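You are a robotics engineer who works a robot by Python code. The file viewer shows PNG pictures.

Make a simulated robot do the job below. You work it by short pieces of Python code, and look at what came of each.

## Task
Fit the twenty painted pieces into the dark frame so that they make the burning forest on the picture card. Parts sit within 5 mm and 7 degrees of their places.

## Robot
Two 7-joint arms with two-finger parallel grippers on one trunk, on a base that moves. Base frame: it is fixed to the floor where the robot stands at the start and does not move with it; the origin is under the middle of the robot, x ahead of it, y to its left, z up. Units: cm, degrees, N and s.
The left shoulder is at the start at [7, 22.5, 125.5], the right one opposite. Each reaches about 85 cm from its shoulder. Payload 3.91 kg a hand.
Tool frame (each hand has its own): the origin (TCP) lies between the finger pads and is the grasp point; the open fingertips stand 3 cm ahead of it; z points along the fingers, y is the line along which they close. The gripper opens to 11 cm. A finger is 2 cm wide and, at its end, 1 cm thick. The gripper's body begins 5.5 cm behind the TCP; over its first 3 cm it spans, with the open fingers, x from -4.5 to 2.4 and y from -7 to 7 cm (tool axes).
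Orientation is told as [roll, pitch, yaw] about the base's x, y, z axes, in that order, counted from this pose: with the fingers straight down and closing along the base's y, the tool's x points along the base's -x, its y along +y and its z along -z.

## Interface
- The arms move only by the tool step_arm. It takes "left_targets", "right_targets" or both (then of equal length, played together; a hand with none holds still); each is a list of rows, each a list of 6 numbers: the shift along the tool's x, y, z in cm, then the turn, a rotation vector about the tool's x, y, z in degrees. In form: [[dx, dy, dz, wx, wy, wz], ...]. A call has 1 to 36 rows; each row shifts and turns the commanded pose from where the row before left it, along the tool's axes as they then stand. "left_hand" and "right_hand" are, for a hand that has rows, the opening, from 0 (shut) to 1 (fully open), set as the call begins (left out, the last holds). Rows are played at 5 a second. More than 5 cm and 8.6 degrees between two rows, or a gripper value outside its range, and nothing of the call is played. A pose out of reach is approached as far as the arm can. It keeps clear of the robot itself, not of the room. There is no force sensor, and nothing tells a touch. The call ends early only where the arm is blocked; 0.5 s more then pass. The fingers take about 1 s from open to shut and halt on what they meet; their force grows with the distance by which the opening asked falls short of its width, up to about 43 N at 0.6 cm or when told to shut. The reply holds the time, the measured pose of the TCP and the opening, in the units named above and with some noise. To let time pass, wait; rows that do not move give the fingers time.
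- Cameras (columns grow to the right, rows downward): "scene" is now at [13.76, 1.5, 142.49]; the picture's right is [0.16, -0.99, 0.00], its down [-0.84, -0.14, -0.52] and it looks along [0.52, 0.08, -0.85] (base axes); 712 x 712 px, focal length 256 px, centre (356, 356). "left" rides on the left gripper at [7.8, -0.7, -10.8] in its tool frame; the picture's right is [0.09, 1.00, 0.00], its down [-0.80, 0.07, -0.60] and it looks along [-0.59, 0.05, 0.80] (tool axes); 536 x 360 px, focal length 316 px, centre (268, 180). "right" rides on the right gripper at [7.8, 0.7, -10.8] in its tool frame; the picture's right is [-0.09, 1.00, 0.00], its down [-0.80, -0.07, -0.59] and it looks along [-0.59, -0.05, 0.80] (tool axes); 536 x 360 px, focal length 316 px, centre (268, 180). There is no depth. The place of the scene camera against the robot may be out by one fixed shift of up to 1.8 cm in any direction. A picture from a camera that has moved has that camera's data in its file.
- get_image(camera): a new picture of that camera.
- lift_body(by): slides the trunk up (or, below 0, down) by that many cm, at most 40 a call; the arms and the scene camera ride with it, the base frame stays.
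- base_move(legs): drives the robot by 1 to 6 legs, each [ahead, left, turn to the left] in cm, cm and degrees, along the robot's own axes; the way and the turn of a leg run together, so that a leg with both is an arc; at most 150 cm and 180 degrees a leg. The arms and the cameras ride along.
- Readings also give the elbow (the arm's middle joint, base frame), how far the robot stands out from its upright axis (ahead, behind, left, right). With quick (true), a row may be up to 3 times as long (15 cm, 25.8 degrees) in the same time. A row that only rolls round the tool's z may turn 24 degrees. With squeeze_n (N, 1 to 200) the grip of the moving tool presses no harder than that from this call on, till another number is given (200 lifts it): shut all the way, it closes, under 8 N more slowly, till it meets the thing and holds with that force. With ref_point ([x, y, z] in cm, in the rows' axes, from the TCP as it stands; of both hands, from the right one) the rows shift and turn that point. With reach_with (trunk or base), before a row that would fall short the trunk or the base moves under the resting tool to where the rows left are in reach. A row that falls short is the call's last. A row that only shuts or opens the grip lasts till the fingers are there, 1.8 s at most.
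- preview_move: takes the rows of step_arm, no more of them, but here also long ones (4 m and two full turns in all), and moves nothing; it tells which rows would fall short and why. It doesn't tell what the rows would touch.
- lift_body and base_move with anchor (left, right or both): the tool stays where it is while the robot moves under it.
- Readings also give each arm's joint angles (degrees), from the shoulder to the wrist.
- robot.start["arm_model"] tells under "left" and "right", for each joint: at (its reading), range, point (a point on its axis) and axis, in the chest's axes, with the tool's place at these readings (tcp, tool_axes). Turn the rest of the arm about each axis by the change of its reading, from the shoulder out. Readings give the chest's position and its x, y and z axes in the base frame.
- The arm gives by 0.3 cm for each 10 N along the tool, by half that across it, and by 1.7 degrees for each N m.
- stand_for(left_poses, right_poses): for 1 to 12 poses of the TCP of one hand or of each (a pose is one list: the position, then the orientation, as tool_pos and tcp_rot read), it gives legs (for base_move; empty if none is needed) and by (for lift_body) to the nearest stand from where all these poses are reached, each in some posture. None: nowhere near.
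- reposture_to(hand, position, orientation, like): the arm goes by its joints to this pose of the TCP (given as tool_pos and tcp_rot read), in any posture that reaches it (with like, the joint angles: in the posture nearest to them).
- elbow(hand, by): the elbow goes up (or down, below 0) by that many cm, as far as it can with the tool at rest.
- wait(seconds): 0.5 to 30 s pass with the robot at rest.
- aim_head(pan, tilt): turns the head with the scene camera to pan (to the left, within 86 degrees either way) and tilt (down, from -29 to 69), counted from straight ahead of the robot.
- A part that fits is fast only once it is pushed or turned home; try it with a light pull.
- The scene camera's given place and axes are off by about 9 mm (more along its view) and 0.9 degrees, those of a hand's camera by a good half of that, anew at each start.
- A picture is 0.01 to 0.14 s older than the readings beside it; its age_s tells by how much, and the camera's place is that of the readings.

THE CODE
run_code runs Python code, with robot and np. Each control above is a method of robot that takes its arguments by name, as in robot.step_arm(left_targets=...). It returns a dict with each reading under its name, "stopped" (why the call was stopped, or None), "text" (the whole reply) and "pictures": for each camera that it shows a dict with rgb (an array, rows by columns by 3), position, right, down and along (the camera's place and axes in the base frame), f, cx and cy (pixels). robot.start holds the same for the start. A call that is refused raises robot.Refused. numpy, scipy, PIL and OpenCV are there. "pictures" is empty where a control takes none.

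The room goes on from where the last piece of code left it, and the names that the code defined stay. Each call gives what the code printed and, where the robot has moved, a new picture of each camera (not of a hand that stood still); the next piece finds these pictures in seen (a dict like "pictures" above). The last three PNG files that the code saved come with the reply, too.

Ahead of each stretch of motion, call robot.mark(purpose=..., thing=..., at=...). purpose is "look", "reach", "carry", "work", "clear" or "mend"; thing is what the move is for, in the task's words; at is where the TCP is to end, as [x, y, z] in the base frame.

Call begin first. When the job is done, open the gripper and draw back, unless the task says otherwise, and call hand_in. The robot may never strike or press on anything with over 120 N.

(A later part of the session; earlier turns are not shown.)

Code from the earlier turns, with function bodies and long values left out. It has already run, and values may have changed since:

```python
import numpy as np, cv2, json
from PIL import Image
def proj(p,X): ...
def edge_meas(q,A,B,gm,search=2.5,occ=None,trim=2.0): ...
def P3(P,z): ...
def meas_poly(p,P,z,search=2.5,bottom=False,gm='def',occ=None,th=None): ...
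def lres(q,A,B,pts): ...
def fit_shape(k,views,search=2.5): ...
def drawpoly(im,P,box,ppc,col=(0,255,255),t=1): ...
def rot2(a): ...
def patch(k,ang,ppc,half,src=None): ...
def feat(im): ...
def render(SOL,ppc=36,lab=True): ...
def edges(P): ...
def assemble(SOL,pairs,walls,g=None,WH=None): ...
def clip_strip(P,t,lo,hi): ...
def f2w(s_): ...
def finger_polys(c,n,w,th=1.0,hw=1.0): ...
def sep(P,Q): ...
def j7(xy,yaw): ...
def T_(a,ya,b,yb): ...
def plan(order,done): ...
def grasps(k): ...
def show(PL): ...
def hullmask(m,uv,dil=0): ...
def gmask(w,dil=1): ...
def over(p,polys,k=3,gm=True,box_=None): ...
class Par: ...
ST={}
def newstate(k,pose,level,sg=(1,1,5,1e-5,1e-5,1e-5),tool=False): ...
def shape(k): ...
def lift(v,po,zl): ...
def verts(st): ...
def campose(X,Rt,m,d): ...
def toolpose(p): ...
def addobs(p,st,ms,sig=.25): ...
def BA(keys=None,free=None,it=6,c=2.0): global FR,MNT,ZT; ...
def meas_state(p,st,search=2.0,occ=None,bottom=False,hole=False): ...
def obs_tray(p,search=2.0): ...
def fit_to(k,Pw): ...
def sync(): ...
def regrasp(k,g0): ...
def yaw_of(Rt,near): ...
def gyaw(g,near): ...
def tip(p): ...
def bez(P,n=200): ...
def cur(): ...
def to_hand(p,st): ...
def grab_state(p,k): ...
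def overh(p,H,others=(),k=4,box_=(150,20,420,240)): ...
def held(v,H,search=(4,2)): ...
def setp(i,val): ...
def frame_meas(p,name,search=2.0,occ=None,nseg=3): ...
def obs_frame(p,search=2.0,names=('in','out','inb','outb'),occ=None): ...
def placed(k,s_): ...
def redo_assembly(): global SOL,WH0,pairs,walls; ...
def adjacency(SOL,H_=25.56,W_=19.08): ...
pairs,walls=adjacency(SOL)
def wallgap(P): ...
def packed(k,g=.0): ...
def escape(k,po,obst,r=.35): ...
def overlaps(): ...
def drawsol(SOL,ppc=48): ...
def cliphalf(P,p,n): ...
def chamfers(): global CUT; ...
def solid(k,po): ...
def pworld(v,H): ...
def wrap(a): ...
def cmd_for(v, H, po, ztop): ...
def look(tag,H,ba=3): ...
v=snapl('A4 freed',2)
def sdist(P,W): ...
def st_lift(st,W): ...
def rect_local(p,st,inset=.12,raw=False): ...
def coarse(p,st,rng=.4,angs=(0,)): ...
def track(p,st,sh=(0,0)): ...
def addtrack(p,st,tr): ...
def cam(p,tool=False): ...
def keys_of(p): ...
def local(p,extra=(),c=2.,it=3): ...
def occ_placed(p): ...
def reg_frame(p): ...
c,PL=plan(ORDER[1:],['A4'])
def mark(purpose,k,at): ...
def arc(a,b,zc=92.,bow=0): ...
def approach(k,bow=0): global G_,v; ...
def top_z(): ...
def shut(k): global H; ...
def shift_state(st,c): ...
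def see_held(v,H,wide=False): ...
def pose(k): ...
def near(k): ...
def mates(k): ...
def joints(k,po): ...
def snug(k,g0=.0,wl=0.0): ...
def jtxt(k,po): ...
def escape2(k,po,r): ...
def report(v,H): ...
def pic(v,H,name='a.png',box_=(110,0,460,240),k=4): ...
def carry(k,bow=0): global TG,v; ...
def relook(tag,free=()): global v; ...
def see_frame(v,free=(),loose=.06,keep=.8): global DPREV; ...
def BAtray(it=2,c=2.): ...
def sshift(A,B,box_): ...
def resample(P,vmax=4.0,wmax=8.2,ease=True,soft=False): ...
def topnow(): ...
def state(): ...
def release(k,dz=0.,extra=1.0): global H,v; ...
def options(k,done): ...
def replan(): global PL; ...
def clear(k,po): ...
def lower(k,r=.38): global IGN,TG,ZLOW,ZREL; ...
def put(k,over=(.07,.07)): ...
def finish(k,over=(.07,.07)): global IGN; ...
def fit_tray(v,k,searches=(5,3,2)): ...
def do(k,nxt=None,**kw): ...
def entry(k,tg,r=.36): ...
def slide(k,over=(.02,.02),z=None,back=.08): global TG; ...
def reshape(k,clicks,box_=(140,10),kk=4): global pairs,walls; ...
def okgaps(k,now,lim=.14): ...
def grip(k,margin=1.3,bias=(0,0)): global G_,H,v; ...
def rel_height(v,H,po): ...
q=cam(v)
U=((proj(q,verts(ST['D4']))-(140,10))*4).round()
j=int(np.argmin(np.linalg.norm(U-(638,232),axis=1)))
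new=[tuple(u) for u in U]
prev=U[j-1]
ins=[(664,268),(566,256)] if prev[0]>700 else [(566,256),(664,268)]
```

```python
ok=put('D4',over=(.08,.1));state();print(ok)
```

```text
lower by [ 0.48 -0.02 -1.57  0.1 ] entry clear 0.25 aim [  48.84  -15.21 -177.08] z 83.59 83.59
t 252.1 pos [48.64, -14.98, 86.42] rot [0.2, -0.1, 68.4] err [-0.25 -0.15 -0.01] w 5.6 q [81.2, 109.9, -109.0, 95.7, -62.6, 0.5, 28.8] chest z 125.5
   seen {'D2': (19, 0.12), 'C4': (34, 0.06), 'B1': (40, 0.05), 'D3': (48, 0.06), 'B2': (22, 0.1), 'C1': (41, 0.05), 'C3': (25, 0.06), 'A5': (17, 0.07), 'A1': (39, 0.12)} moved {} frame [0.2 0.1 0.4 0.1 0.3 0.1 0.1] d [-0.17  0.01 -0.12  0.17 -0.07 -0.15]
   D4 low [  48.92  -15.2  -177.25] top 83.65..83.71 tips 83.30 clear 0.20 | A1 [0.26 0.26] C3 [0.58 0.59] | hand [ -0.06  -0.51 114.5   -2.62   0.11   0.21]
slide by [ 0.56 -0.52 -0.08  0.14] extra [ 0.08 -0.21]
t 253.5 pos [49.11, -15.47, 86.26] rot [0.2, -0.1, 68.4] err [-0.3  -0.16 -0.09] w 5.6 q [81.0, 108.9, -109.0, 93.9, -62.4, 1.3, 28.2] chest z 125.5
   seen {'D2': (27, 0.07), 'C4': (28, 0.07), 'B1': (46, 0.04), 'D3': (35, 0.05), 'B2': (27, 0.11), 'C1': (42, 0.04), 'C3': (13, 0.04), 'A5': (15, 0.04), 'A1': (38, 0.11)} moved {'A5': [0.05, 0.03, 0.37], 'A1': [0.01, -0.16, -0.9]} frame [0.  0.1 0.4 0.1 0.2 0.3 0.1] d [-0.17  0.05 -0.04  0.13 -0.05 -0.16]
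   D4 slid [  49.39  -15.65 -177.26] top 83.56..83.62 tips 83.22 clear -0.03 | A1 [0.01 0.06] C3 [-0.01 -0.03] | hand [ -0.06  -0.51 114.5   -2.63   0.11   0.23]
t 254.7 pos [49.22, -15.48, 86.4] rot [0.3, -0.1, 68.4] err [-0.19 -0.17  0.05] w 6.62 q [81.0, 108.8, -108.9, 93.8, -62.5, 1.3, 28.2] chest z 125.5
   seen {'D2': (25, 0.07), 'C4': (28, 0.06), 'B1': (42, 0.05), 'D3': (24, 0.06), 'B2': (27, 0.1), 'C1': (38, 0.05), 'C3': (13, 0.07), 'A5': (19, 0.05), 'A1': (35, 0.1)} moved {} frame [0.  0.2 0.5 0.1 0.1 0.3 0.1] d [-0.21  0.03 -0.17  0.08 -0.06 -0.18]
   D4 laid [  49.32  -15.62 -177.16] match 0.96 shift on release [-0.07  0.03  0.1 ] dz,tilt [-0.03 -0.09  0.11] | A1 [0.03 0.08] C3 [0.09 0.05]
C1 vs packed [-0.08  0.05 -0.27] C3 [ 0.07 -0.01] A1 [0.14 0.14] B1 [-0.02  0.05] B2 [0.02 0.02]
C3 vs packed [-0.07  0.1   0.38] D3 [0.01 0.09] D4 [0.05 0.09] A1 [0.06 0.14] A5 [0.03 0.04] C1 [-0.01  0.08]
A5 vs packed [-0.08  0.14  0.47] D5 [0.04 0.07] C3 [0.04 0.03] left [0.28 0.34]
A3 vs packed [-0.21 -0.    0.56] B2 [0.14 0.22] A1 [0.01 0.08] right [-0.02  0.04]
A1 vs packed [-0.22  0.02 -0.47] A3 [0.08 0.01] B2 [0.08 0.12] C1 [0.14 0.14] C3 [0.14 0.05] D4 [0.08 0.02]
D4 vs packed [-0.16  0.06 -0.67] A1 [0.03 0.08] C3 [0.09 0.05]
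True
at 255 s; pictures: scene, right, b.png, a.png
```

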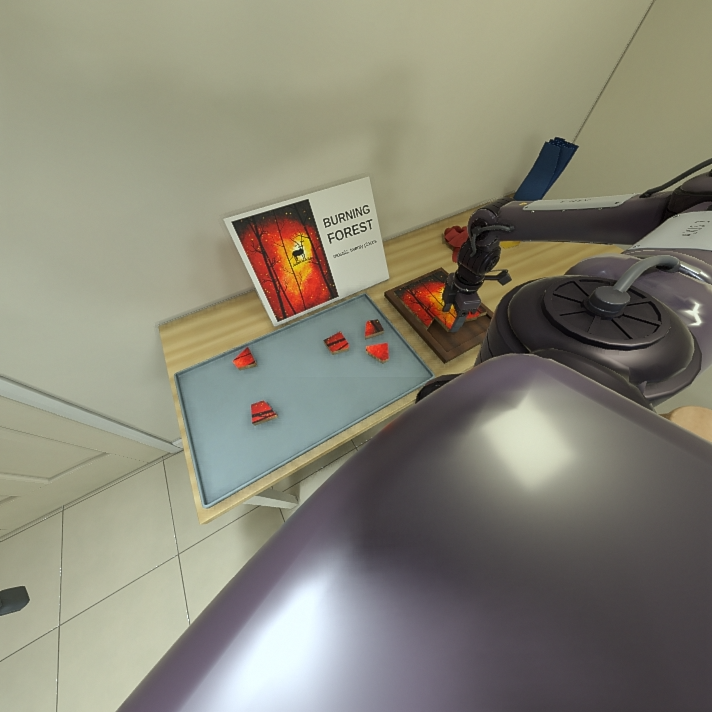

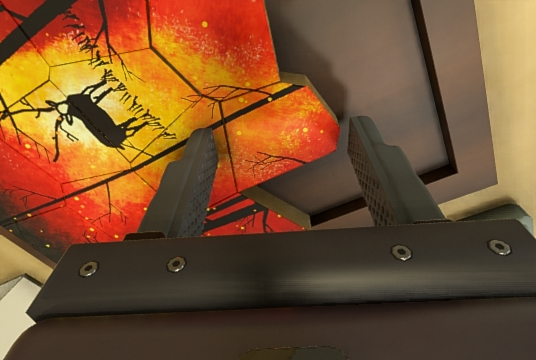

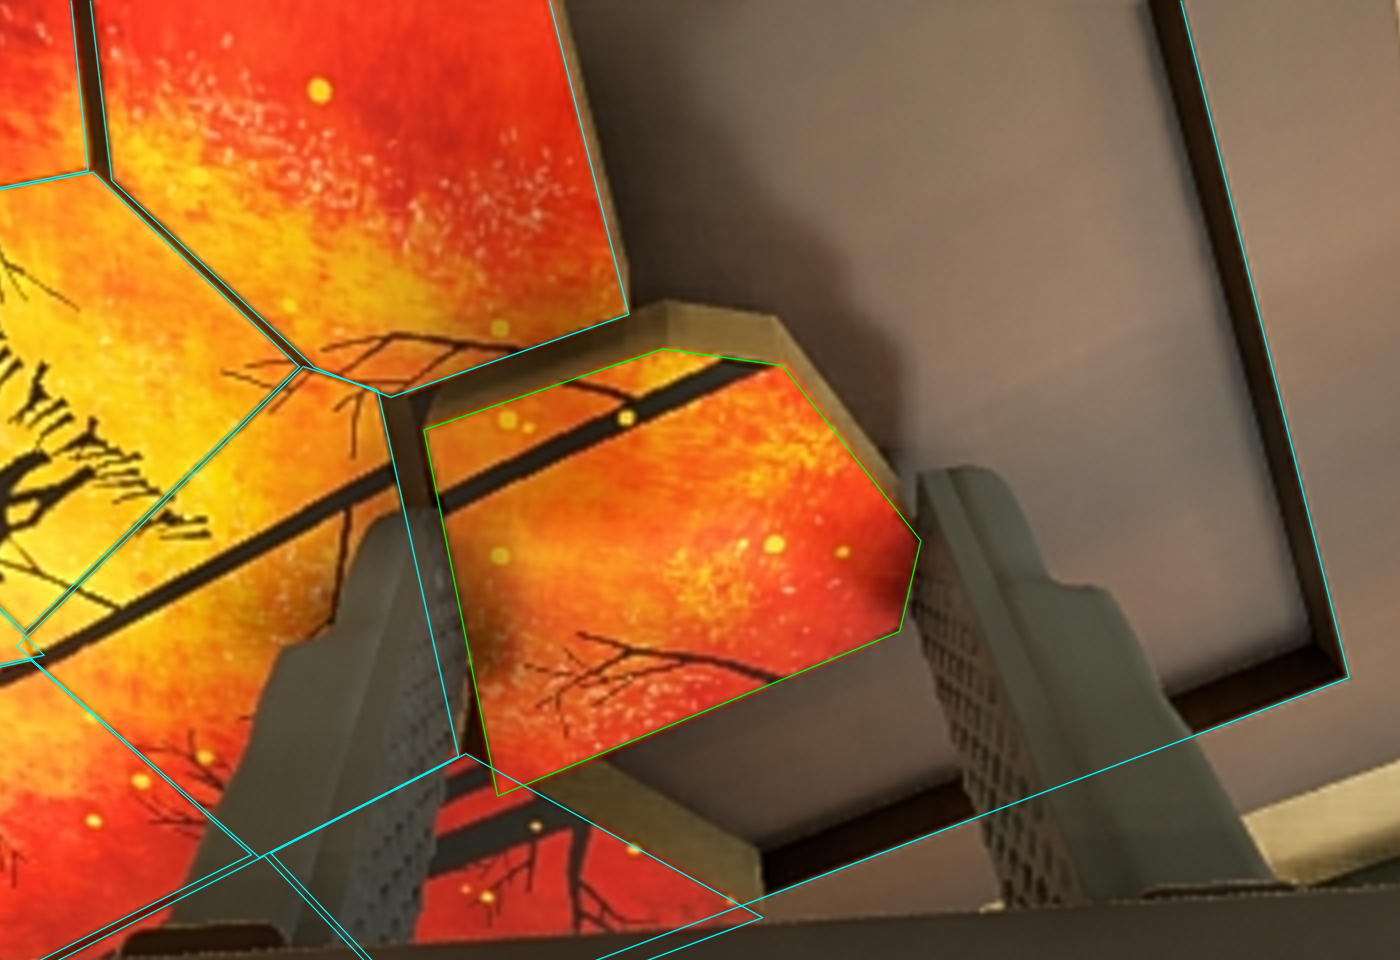

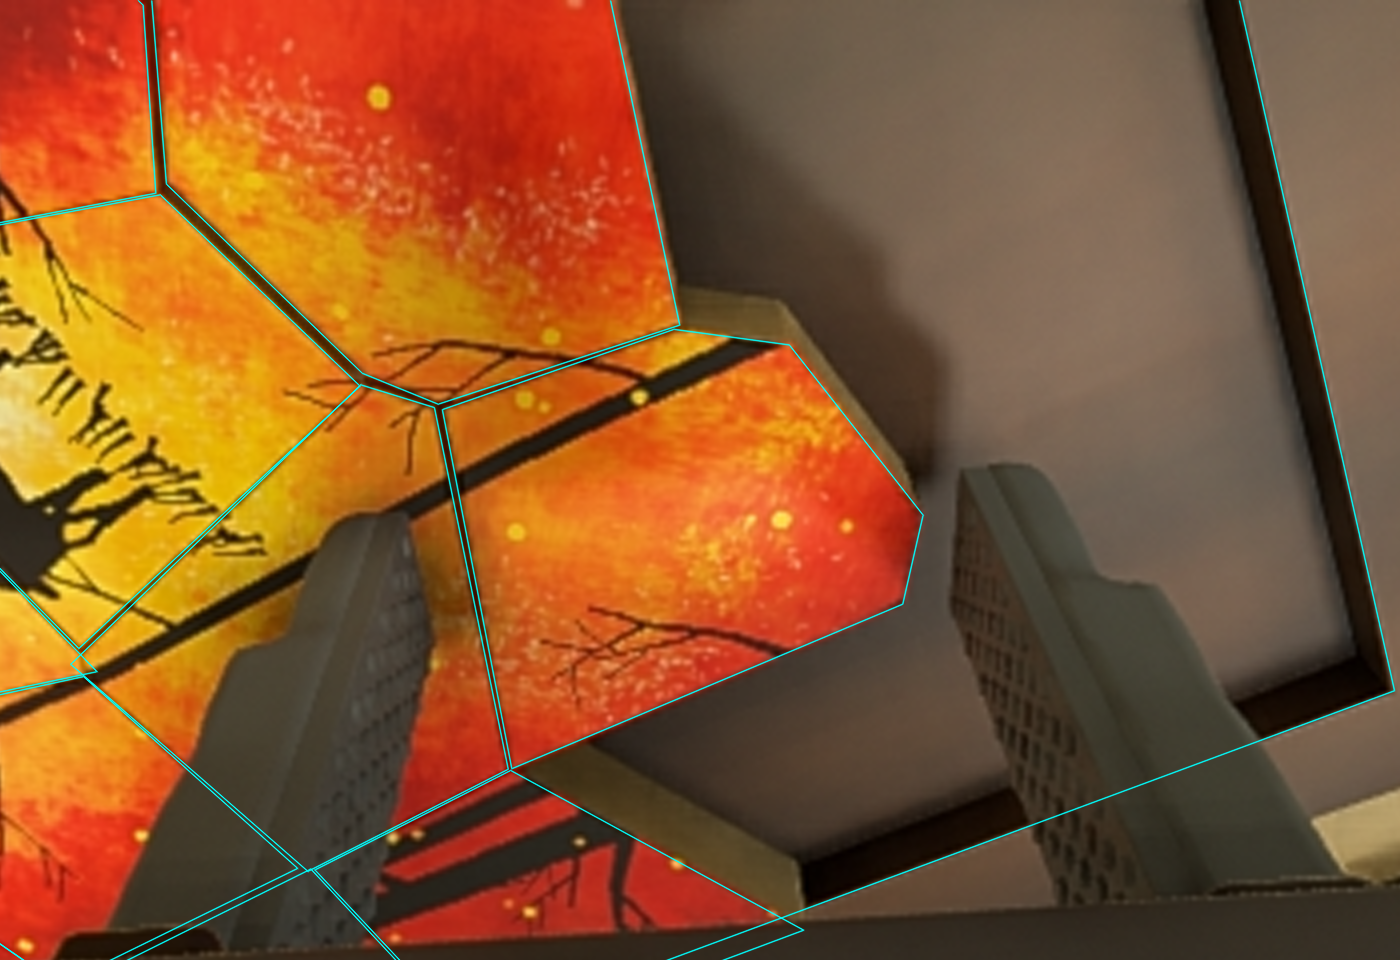

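```python
replan();show(PL);approach('C2')
q=cam(v);print(((proj(q,verts(ST['C2']))-(140,10))*4).round())
Image.fromarray(overh(v,None,[],4,(140,10,430,235))).save('b.png')
```

```text
C2 e2 e0 w 4.92 al 2 off -0.01 yaw -278 -> -179 DROP clear 9.0
B5 e4 v1 w 5.39 al 0 off 0.60 yaw -214 -> -205 free clear 3.6
C5 e0 v3 w 5.69 al 0 off 0.06 yaw -156 -> -152 DROP clear 6.5
A2 e2 v1 w 5.79 al 0 off -0.29 yaw -241 -> -333 DROP clear 9.0
B4 e4 e2 w 5.58 al 5 off 0.03 yaw -355 -> -268 DROP clear 9.0
t 259.5 pos [49.19, 41.48, 87.08] rot [0.1, 0.0, 82.3] err [-0.17 -0.25 -0.14] w 6.62 q [86.8, 24.2, -108.8, 96.2, -70.2, -5.1, 101.1] chest z 125.71
C2 edges 4 of 4 worst 0.36 d [ 0.1   0.    0.01 -0.04 -0.01 -0.07]
[[747. 584.]
 [738. 185.]
 [376. 396.]
 [409. 590.]]
at 260 s; pictures: scene, right, a.png, b.png
```

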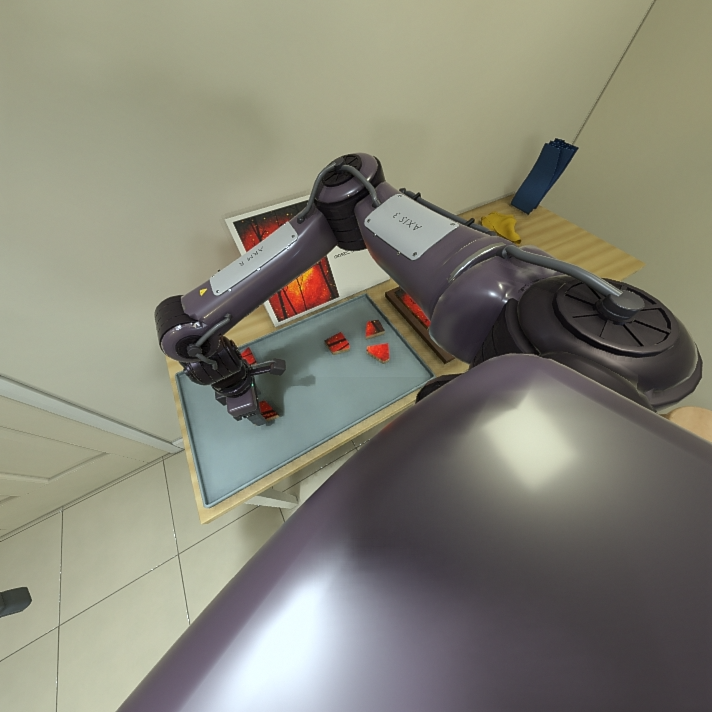

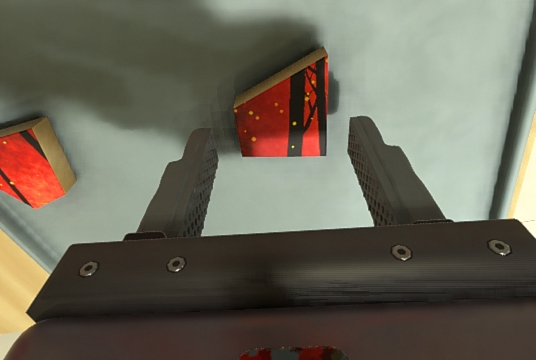

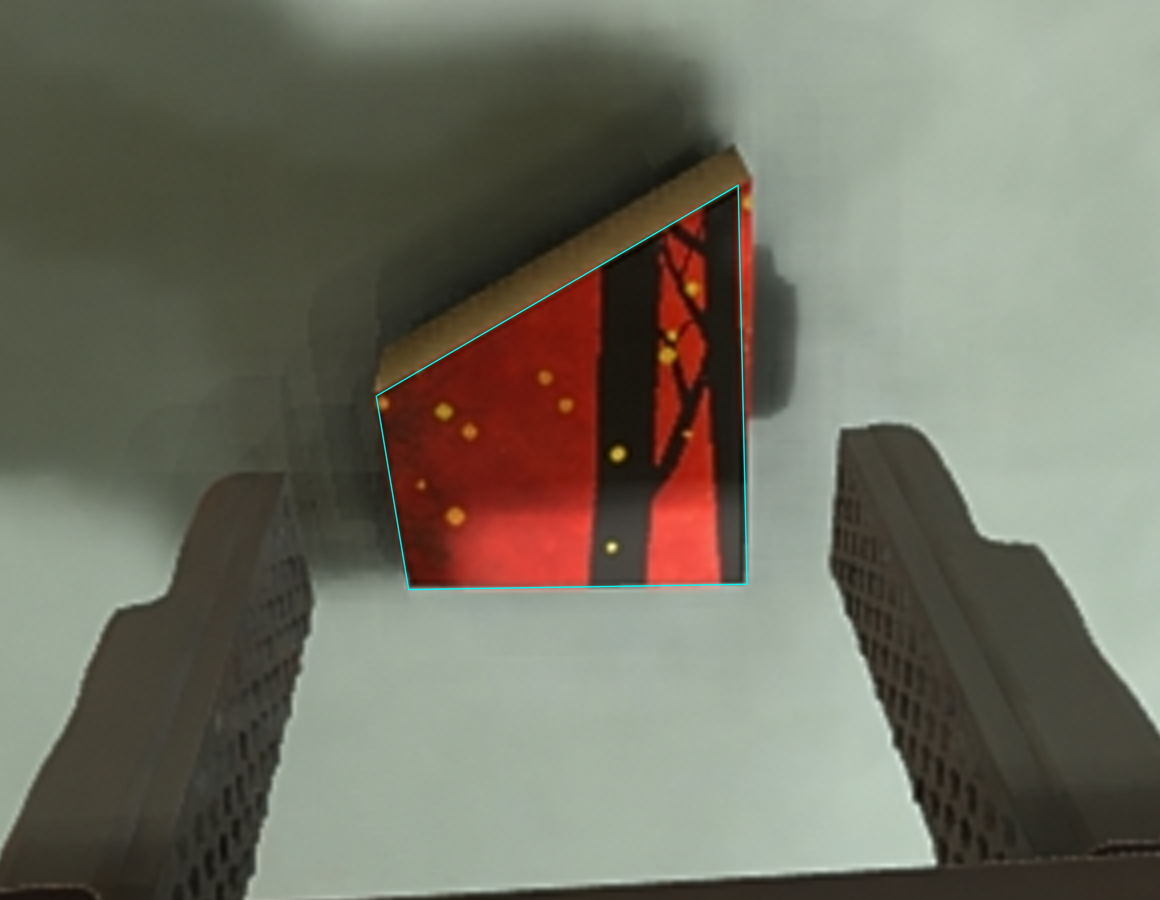

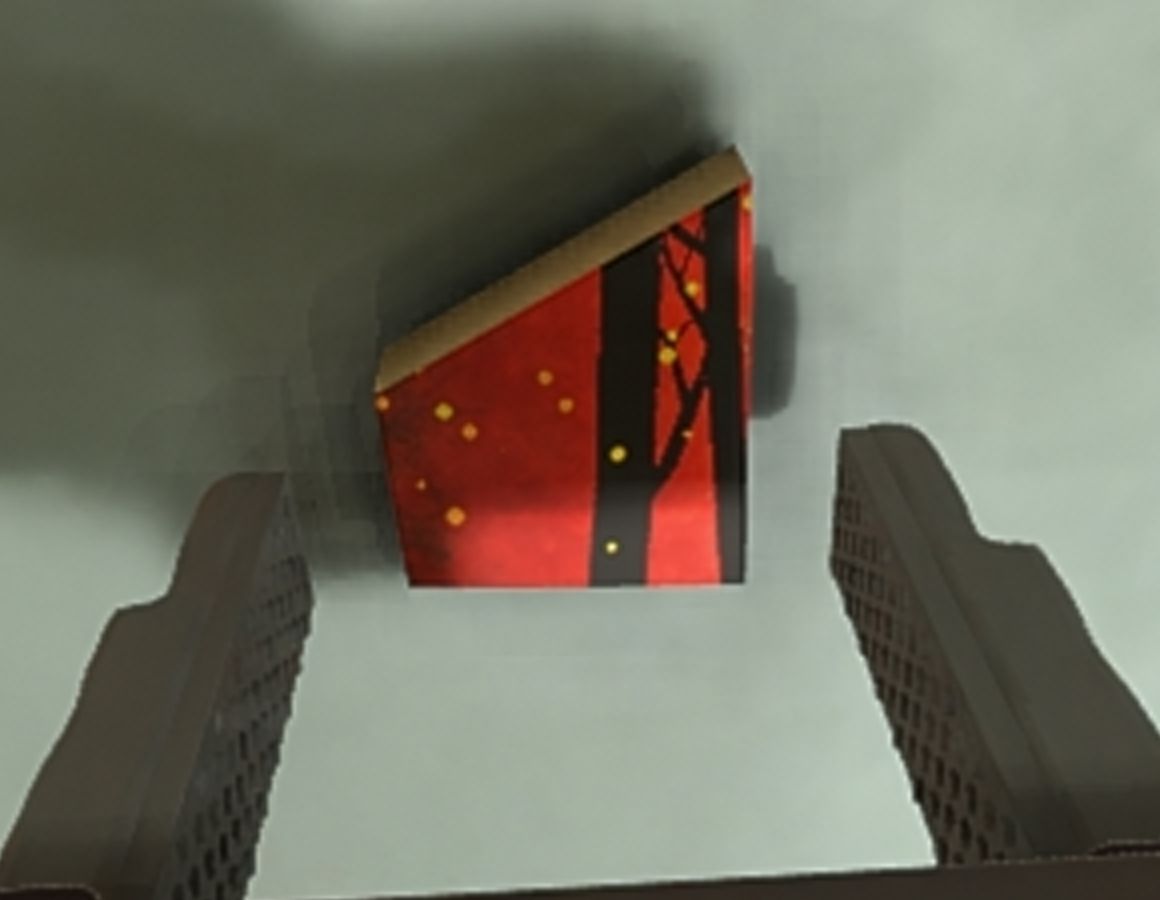

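```python
reshape('C2',[(746,584),(753,178),(376,396),(409,588)])
replan();show(PL);print(regrasp('C2',PL['C2']['g']))
print(jtxt('C2',packed('C2')))
```

```text
C2 [(0, [-0.02, 0.0]), (1, [0.0, 0.0]), (2, [0.01, 0.01]), (3, [0.0, -0.0])]
(array([25.48, 19.08]), np.float64(0.016171061705159518))
C2 e0 e2 w 4.98 al 1 off -0.06 yaw -278 -> -179 DROP clear 9.0
B5 e4 v1 w 5.39 al 0 off 0.60 yaw -214 -> -205 free clear 3.6
C5 e0 v3 w 5.69 al 0 off 0.06 yaw -156 -> -152 DROP clear 6.5
A2 e2 v1 w 5.80 al 0 off -0.38 yaw -241 -> -333 DROP clear 9.0
B4 e4 e2 w 5.58 al 5 off 0.03 yaw -355 -> -268 DROP clear 9.0
{'e': 0, 'c': array([49.26, 41.49]), 'n': array([-0.99,  0.13]), 'w': np.float64(4.977253613767272), 'al': np.float64(0.6063914537806305), 'mg': np.float64(2.3965903569587113), 'off': np.float64(-0.056753321181687966), 'kind': 'e', 'far': 2, 'cost': np.float64(0.4145855607831291)}
D4 [-0.08 -0.06] A5 [ 0.01 -0.02] left [0.44 0.44]
at 260 s; pictures: a.png
```

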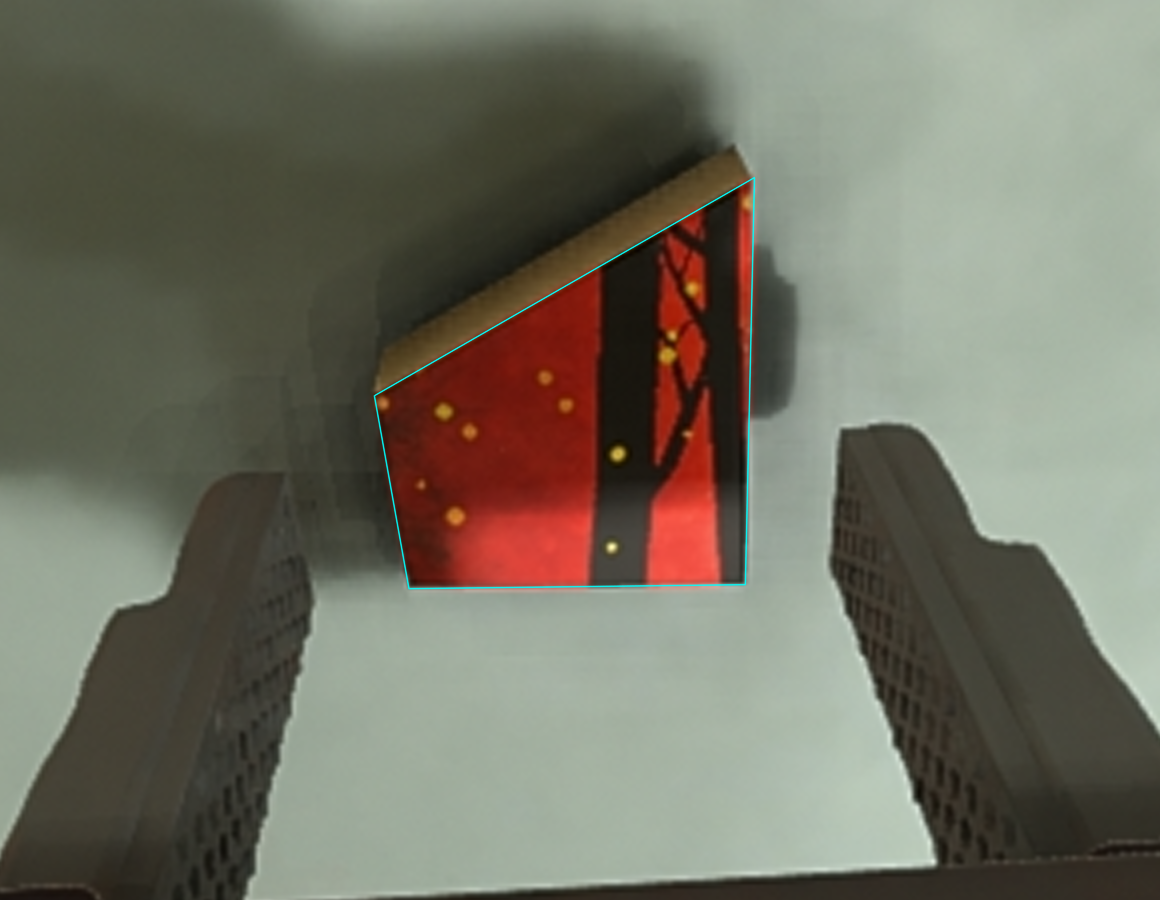

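```python
grip('C2');carry('C2')
```

```text
t 260.7 pos [49.2, 41.48, 84.66] rot [0.2, 0.1, 82.3] err [-0.11 -0.26 -0.21] w 6.31 q [84.1, 23.2, -110.0, 93.6, -68.0, -6.8, 99.6] chest z 125.71
C2 match 0.96 edges 4 worst 0.1 d [ 0.04 -0.02  0.   -0.06 -0.01 -0.07] grip error [-0.03 -0.04 -0.08 -0.24]
t 262.5 pos [49.36, 41.53, 84.71] rot [0.1, 0.1, 82.2] err [ 0.05 -0.21 -0.16] w 4.9 q [84.1, 23.2, -110.0, 93.6, -68.1, -6.8, 99.6] chest z 125.71
width 4.9 expected 4.98
target [ 49.28 -11.19  98.68] packed [ 49.35 -11.27  98.65] entry clear 0.17 D4 [-0.    0.03] A5 [ 0.03 -0.  ] left [0.36 0.36]
t 267.2 pos [48.9, -10.81, 87.63] rot [-0.2, -0.1, -179.1] err [-0.24 -0.19 -0.23] w 4.9 q [79.1, 109.2, -105.2, 102.9, -64.3, -1.8, -76.4] chest z 125.7
   in hand (np.float32(0.9518342), np.float64(0.0), np.float64(-0.08333333333333333), np.float64(0.0))
   seen {'C1': (12, 0.15), 'C3': (28, 0.06), 'A5': (34, 0.08), 'A1': (50, 0.07), 'D4': (32, 0.08)} moved {} frame [0.1 0.1 0.4 0.4 0.1] d [ 0.04  0.13 -0.03  0.02  0.09 -0.09]
   C2 above [ 48.93 -10.9   98.29] top 85.02..85.08 tips 84.60 clear 0.05 | D4 [0.31 0.3 ] A5 [0.24 0.16] left [0.07 0.05] | hand [  0.     0.23 -82.52  -2.54   0.07  -0.11]
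at 267 s; pictures: scene, right, a.png
```

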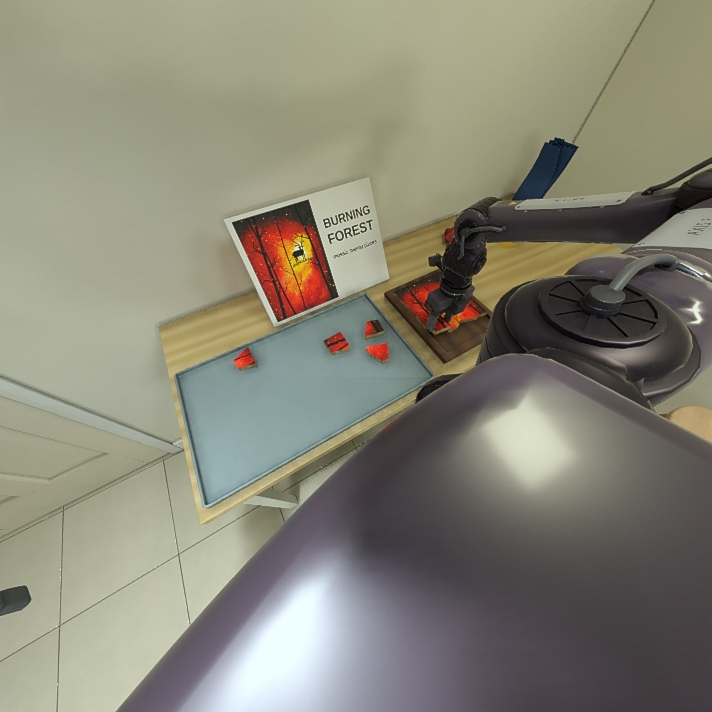

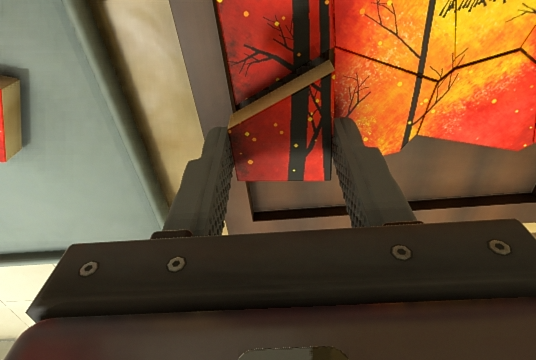

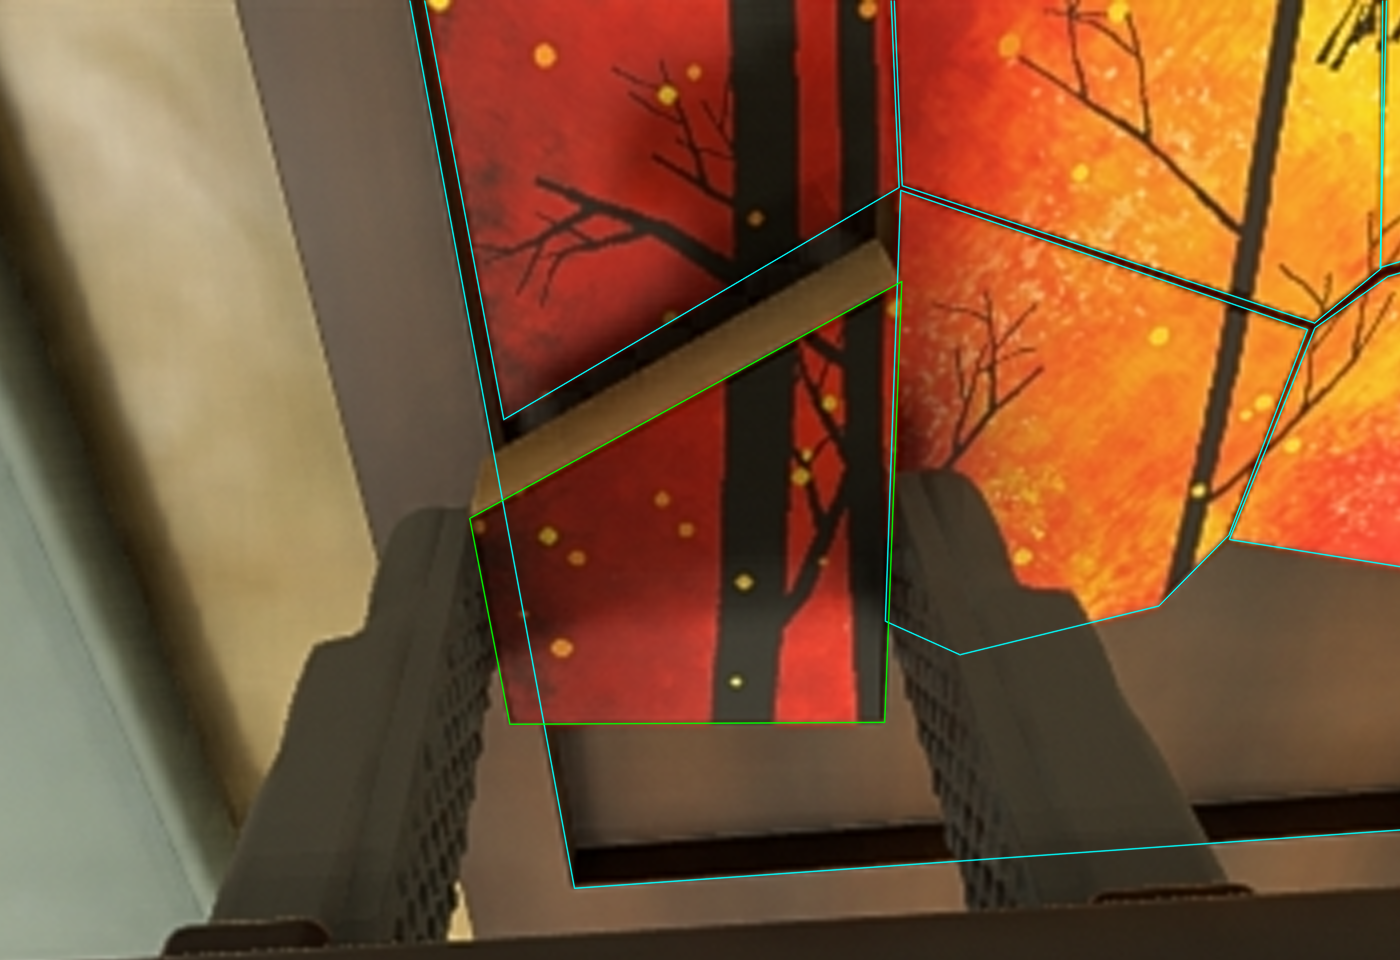

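```python
ok=put('C2',over=(.08,.07));state();print(ok)
```

```text
lower by [ 0.03 -0.11 -1.38  0.42] entry clear 0.17 aim [ 48.96 -11.01  98.71] z 83.68 83.68
t 268.1 pos [49.05, -10.92, 86.33] rot [-0.2, -0.1, -179.1] err [-0.13 -0.19 -0.16] w 4.9 q [78.2, 108.0, -106.9, 101.6, -61.7, -1.6, -76.6] chest z 125.7
   seen {'C1': (12, 0.06), 'C3': (35, 0.06), 'A5': (36, 0.07), 'A1': (43, 0.04), 'D4': (27, 0.06)} moved {} frame [0.2 0.1 0.4] d [-0.1   0.07  0.02 -0.04  0.05 -0.03]
   C2 low [ 48.94 -11.08  98.35] top 83.78..83.82 tips 83.35 clear 0.12 | D4 [0.14 0.12] A5 [0.31 0.22] left [0.24 0.22] | hand [  0.     0.23 -82.52  -2.54   0.07  -0.11]
slide by [ 0.4  -0.2  -0.13  0.44] extra [ 0.1  -0.11]
t 269.0 pos [49.3, -11.03, 86.35] rot [-0.2, -0.4, -178.5] err [-0.23 -0.14 -0.01] w 4.9 q [78.0, 107.3, -106.8, 100.5, -61.6, -1.2, -77.3] chest z 125.7
   seen {'C1': (14, 0.07), 'C3': (35, 0.03), 'A5': (38, 0.06), 'A1': (43, 0.05), 'D4': (24, 0.05)} moved {'D4': [0.05, -0.06, 0.4]} frame [0.1 0.2] d [-0.01  0.01 -0.1  -0.02 -0.1  -0.  ]
   C2 slid [ 49.28 -11.24  98.97] top 83.67..83.73 tips 83.25 clear 0.01 | D4 [0.01 0.03] A5 [0.03 0.01] left [0.41 0.42] | hand [  0.     0.23 -82.53  -2.54   0.07  -0.12]
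t 270.3 pos [49.16, -11.07, 86.38] rot [-0.1, 0.0, -178.5] err [-0.37 -0.18  0.02] w 5.91 q [78.0, 107.6, -106.9, 101.0, -61.2, -1.6, -77.2] chest z 125.7
   seen {'C1': (14, 0.07), 'C3': (37, 0.04), 'A5': (37, 0.08), 'A1': (43, 0.05), 'D4': (21, 0.05)} moved {} frame [0.  0.1] d [ 0.06  0.06 -0.14 -0.07 -0.09  0.03]
   C2 laid [ 49.17 -11.23  98.97] match 0.94 shift on release [-0.11  0.01  0.01] dz,tilt [-0.01 -0.17 -0.02] | D4 [0.03 0.03] A5 [0.12 0.11] left [0.39 0.4 ]
C3 vs packed [-0.1   0.11  0.9 ] D3 [0.   0.12] D4 [-0.01  0.01] A1 [0.07 0.16] A5 [0.03 0.05] C1 [-0.    0.11]
A5 vs packed [-0.1   0.15  0.52] D5 [0.07 0.1 ] C2 [0.11 0.12] C3 [0.05 0.03] left [0.25 0.32]
A3 vs packed [-0.21 -0.    0.58] B2 [0.14 0.21] A1 [-0.01  0.04] right [-0.02  0.04]
A1 vs packed [-0.21  0.   -0.11] A3 [ 0.04 -0.01] B2 [0.06 0.1 ] C1 [0.15 0.15] C3 [0.16 0.07] D4 [ 0.06 -0.01]
D4 vs packed [-0.12  0.01  0.52] A1 [-0.01  0.06] C2 [0.03 0.03] C3 [ 0.01 -0.01]
C2 vs packed [-0.18  0.04  0.32] D4 [0.03 0.03] A5 [0.12 0.11] left [0.39 0.4 ]
True
at 270 s; pictures: scene, right, b.png, a.png
```

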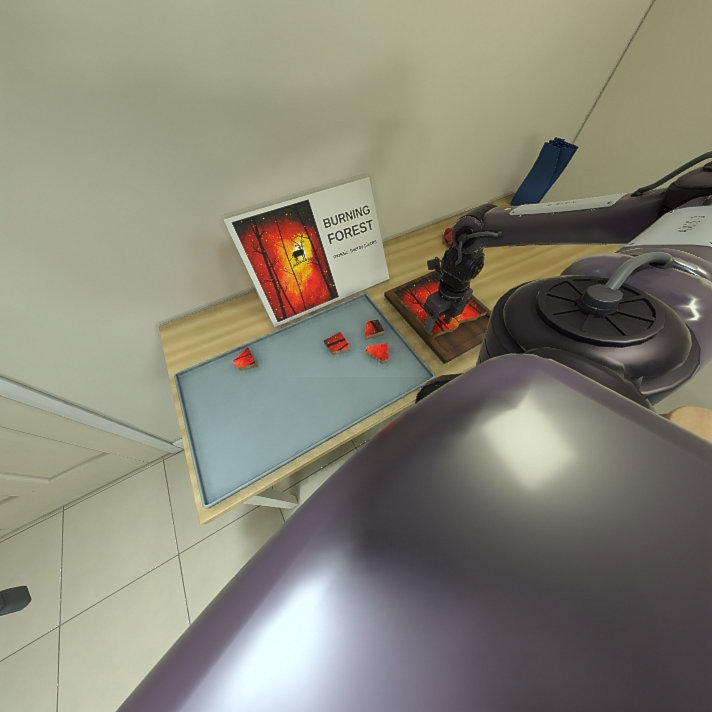

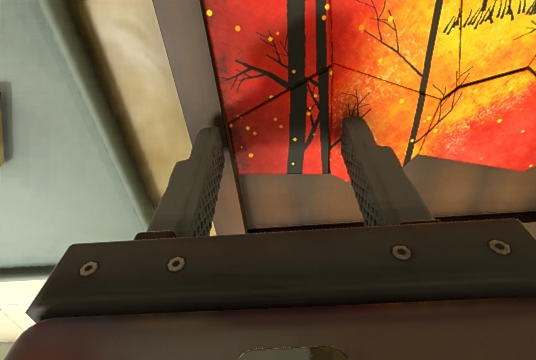

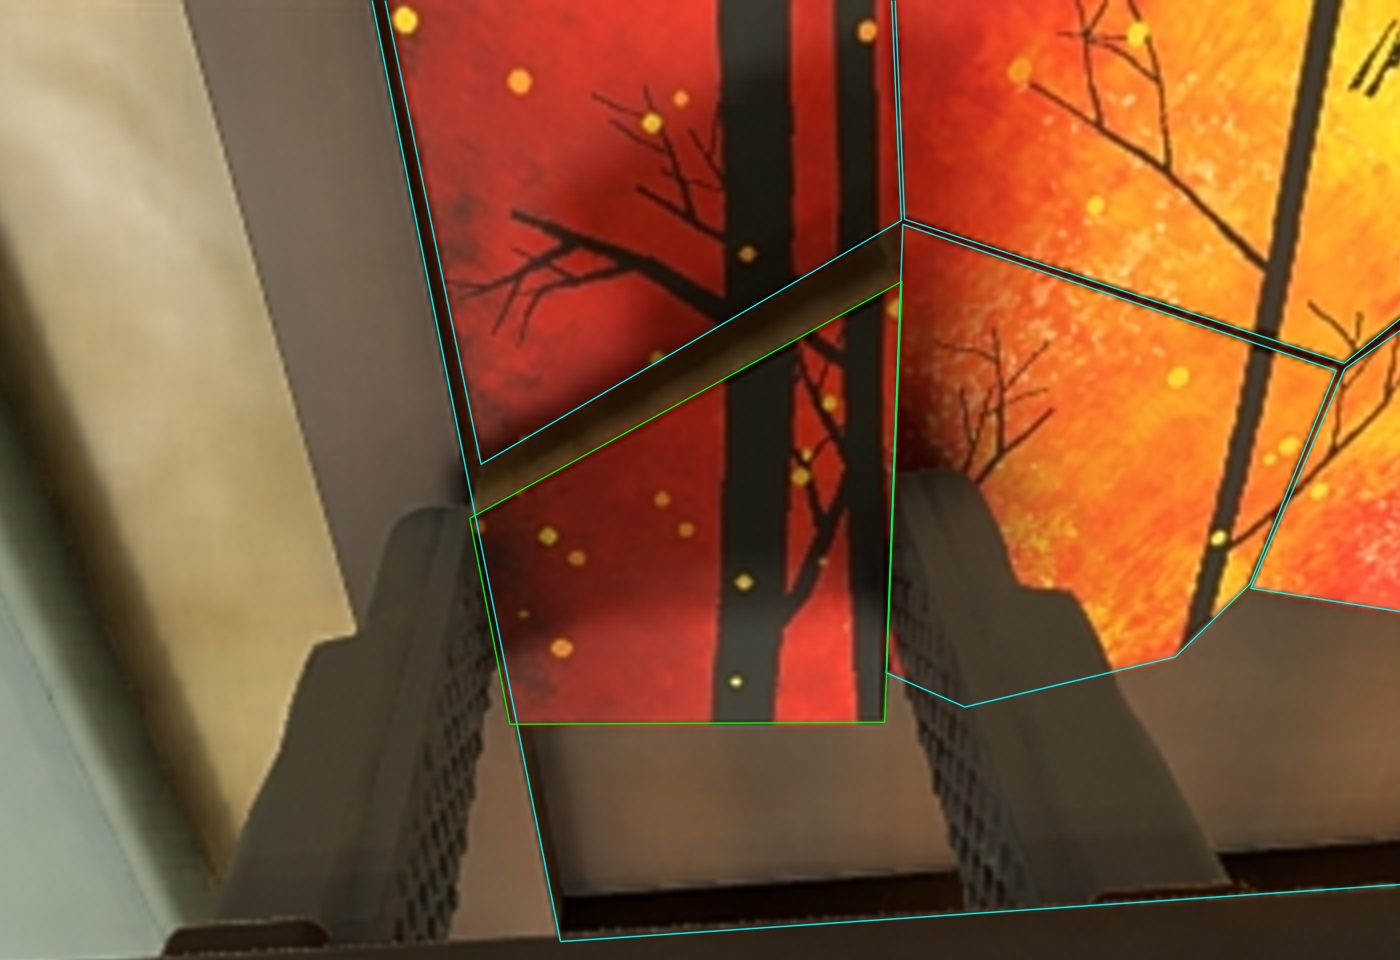

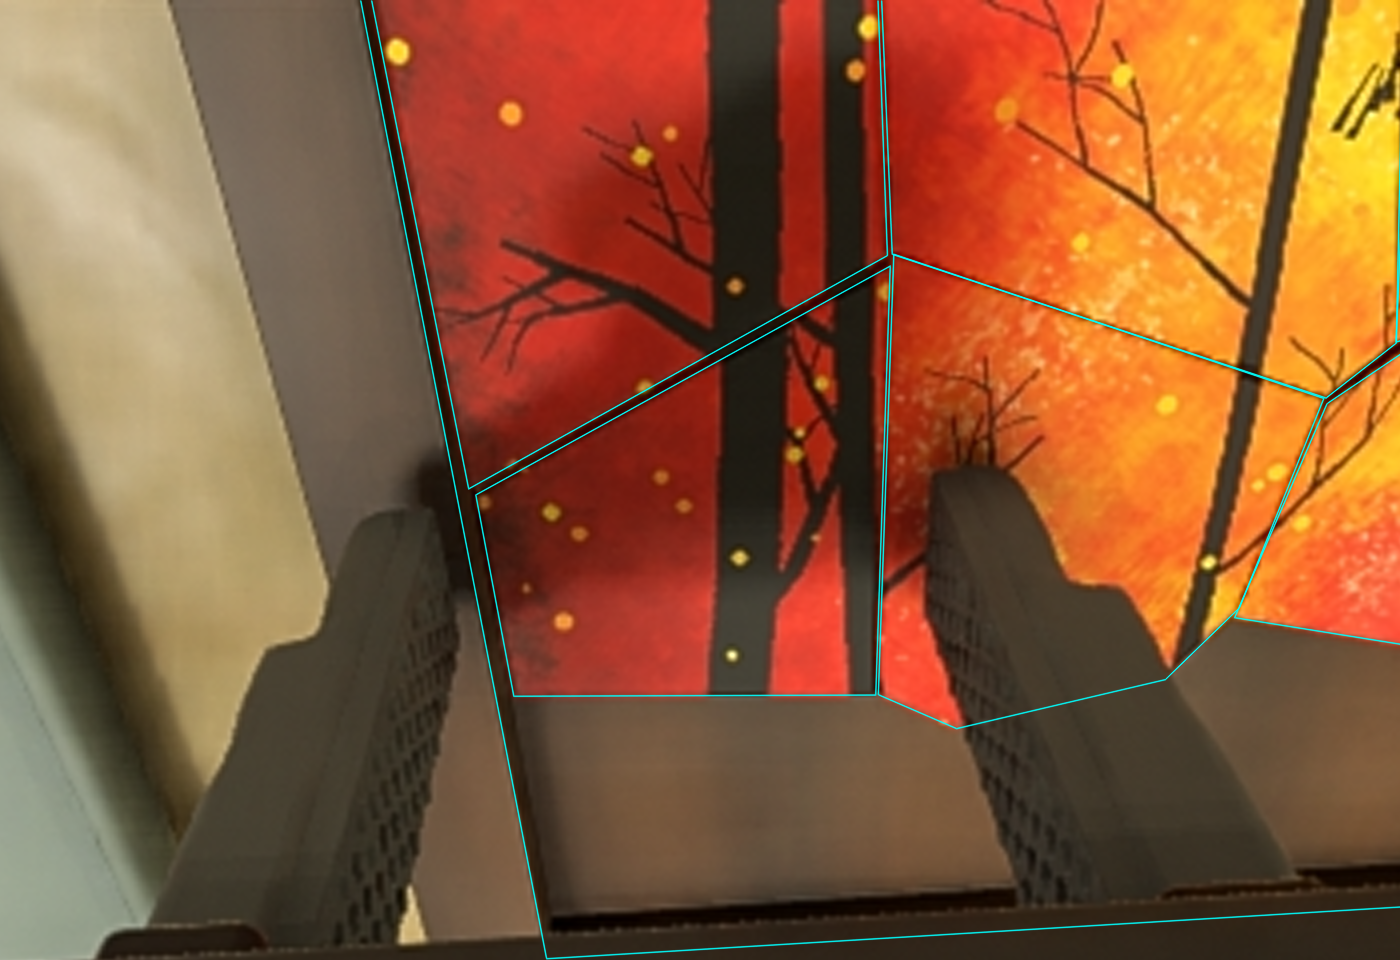

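```python
replan();show(PL);approach('B5')
q=cam(v);print(((proj(q,verts(ST['B5']))-(140,10))*4).round())
Image.fromarray(overh(v,None,[],4,(140,10,430,235))).save('b.png')
```

```text
B5 e4 v1 w 5.39 al 0 off 0.60 yaw -214 -> -205 free clear 3.6
C5 e0 v3 w 5.69 al 0 off 0.06 yaw -156 -> -152 DROP clear 6.5
A2 e2 v1 w 5.80 al 0 off -0.38 yaw -241 -> -333 DROP clear 9.0
B4 e4 e2 w 5.58 al 5 off 0.03 yaw -355 -> -268 DROP clear 9.0
t 272.2 pos [57.41, 4.82, 87.11] rot [0.1, -0.2, 146.5] err [-0.17 -0.16 -0.11] w 7.01 q [77.6, 83.0, -99.1, 100.8, -69.2, -5.3, -17.9] chest z 125.58
B5 edges 3 of 5 worst 0.24 d [-0.04  0.03 -0.    0.13 -0.06  0.01]
[[400. 629.]
 [764. 439.]
 [602. 141.]
 [367. 242.]
 [344. 297.]]
at 272 s; pictures: scene, right, a.png, b.png
```

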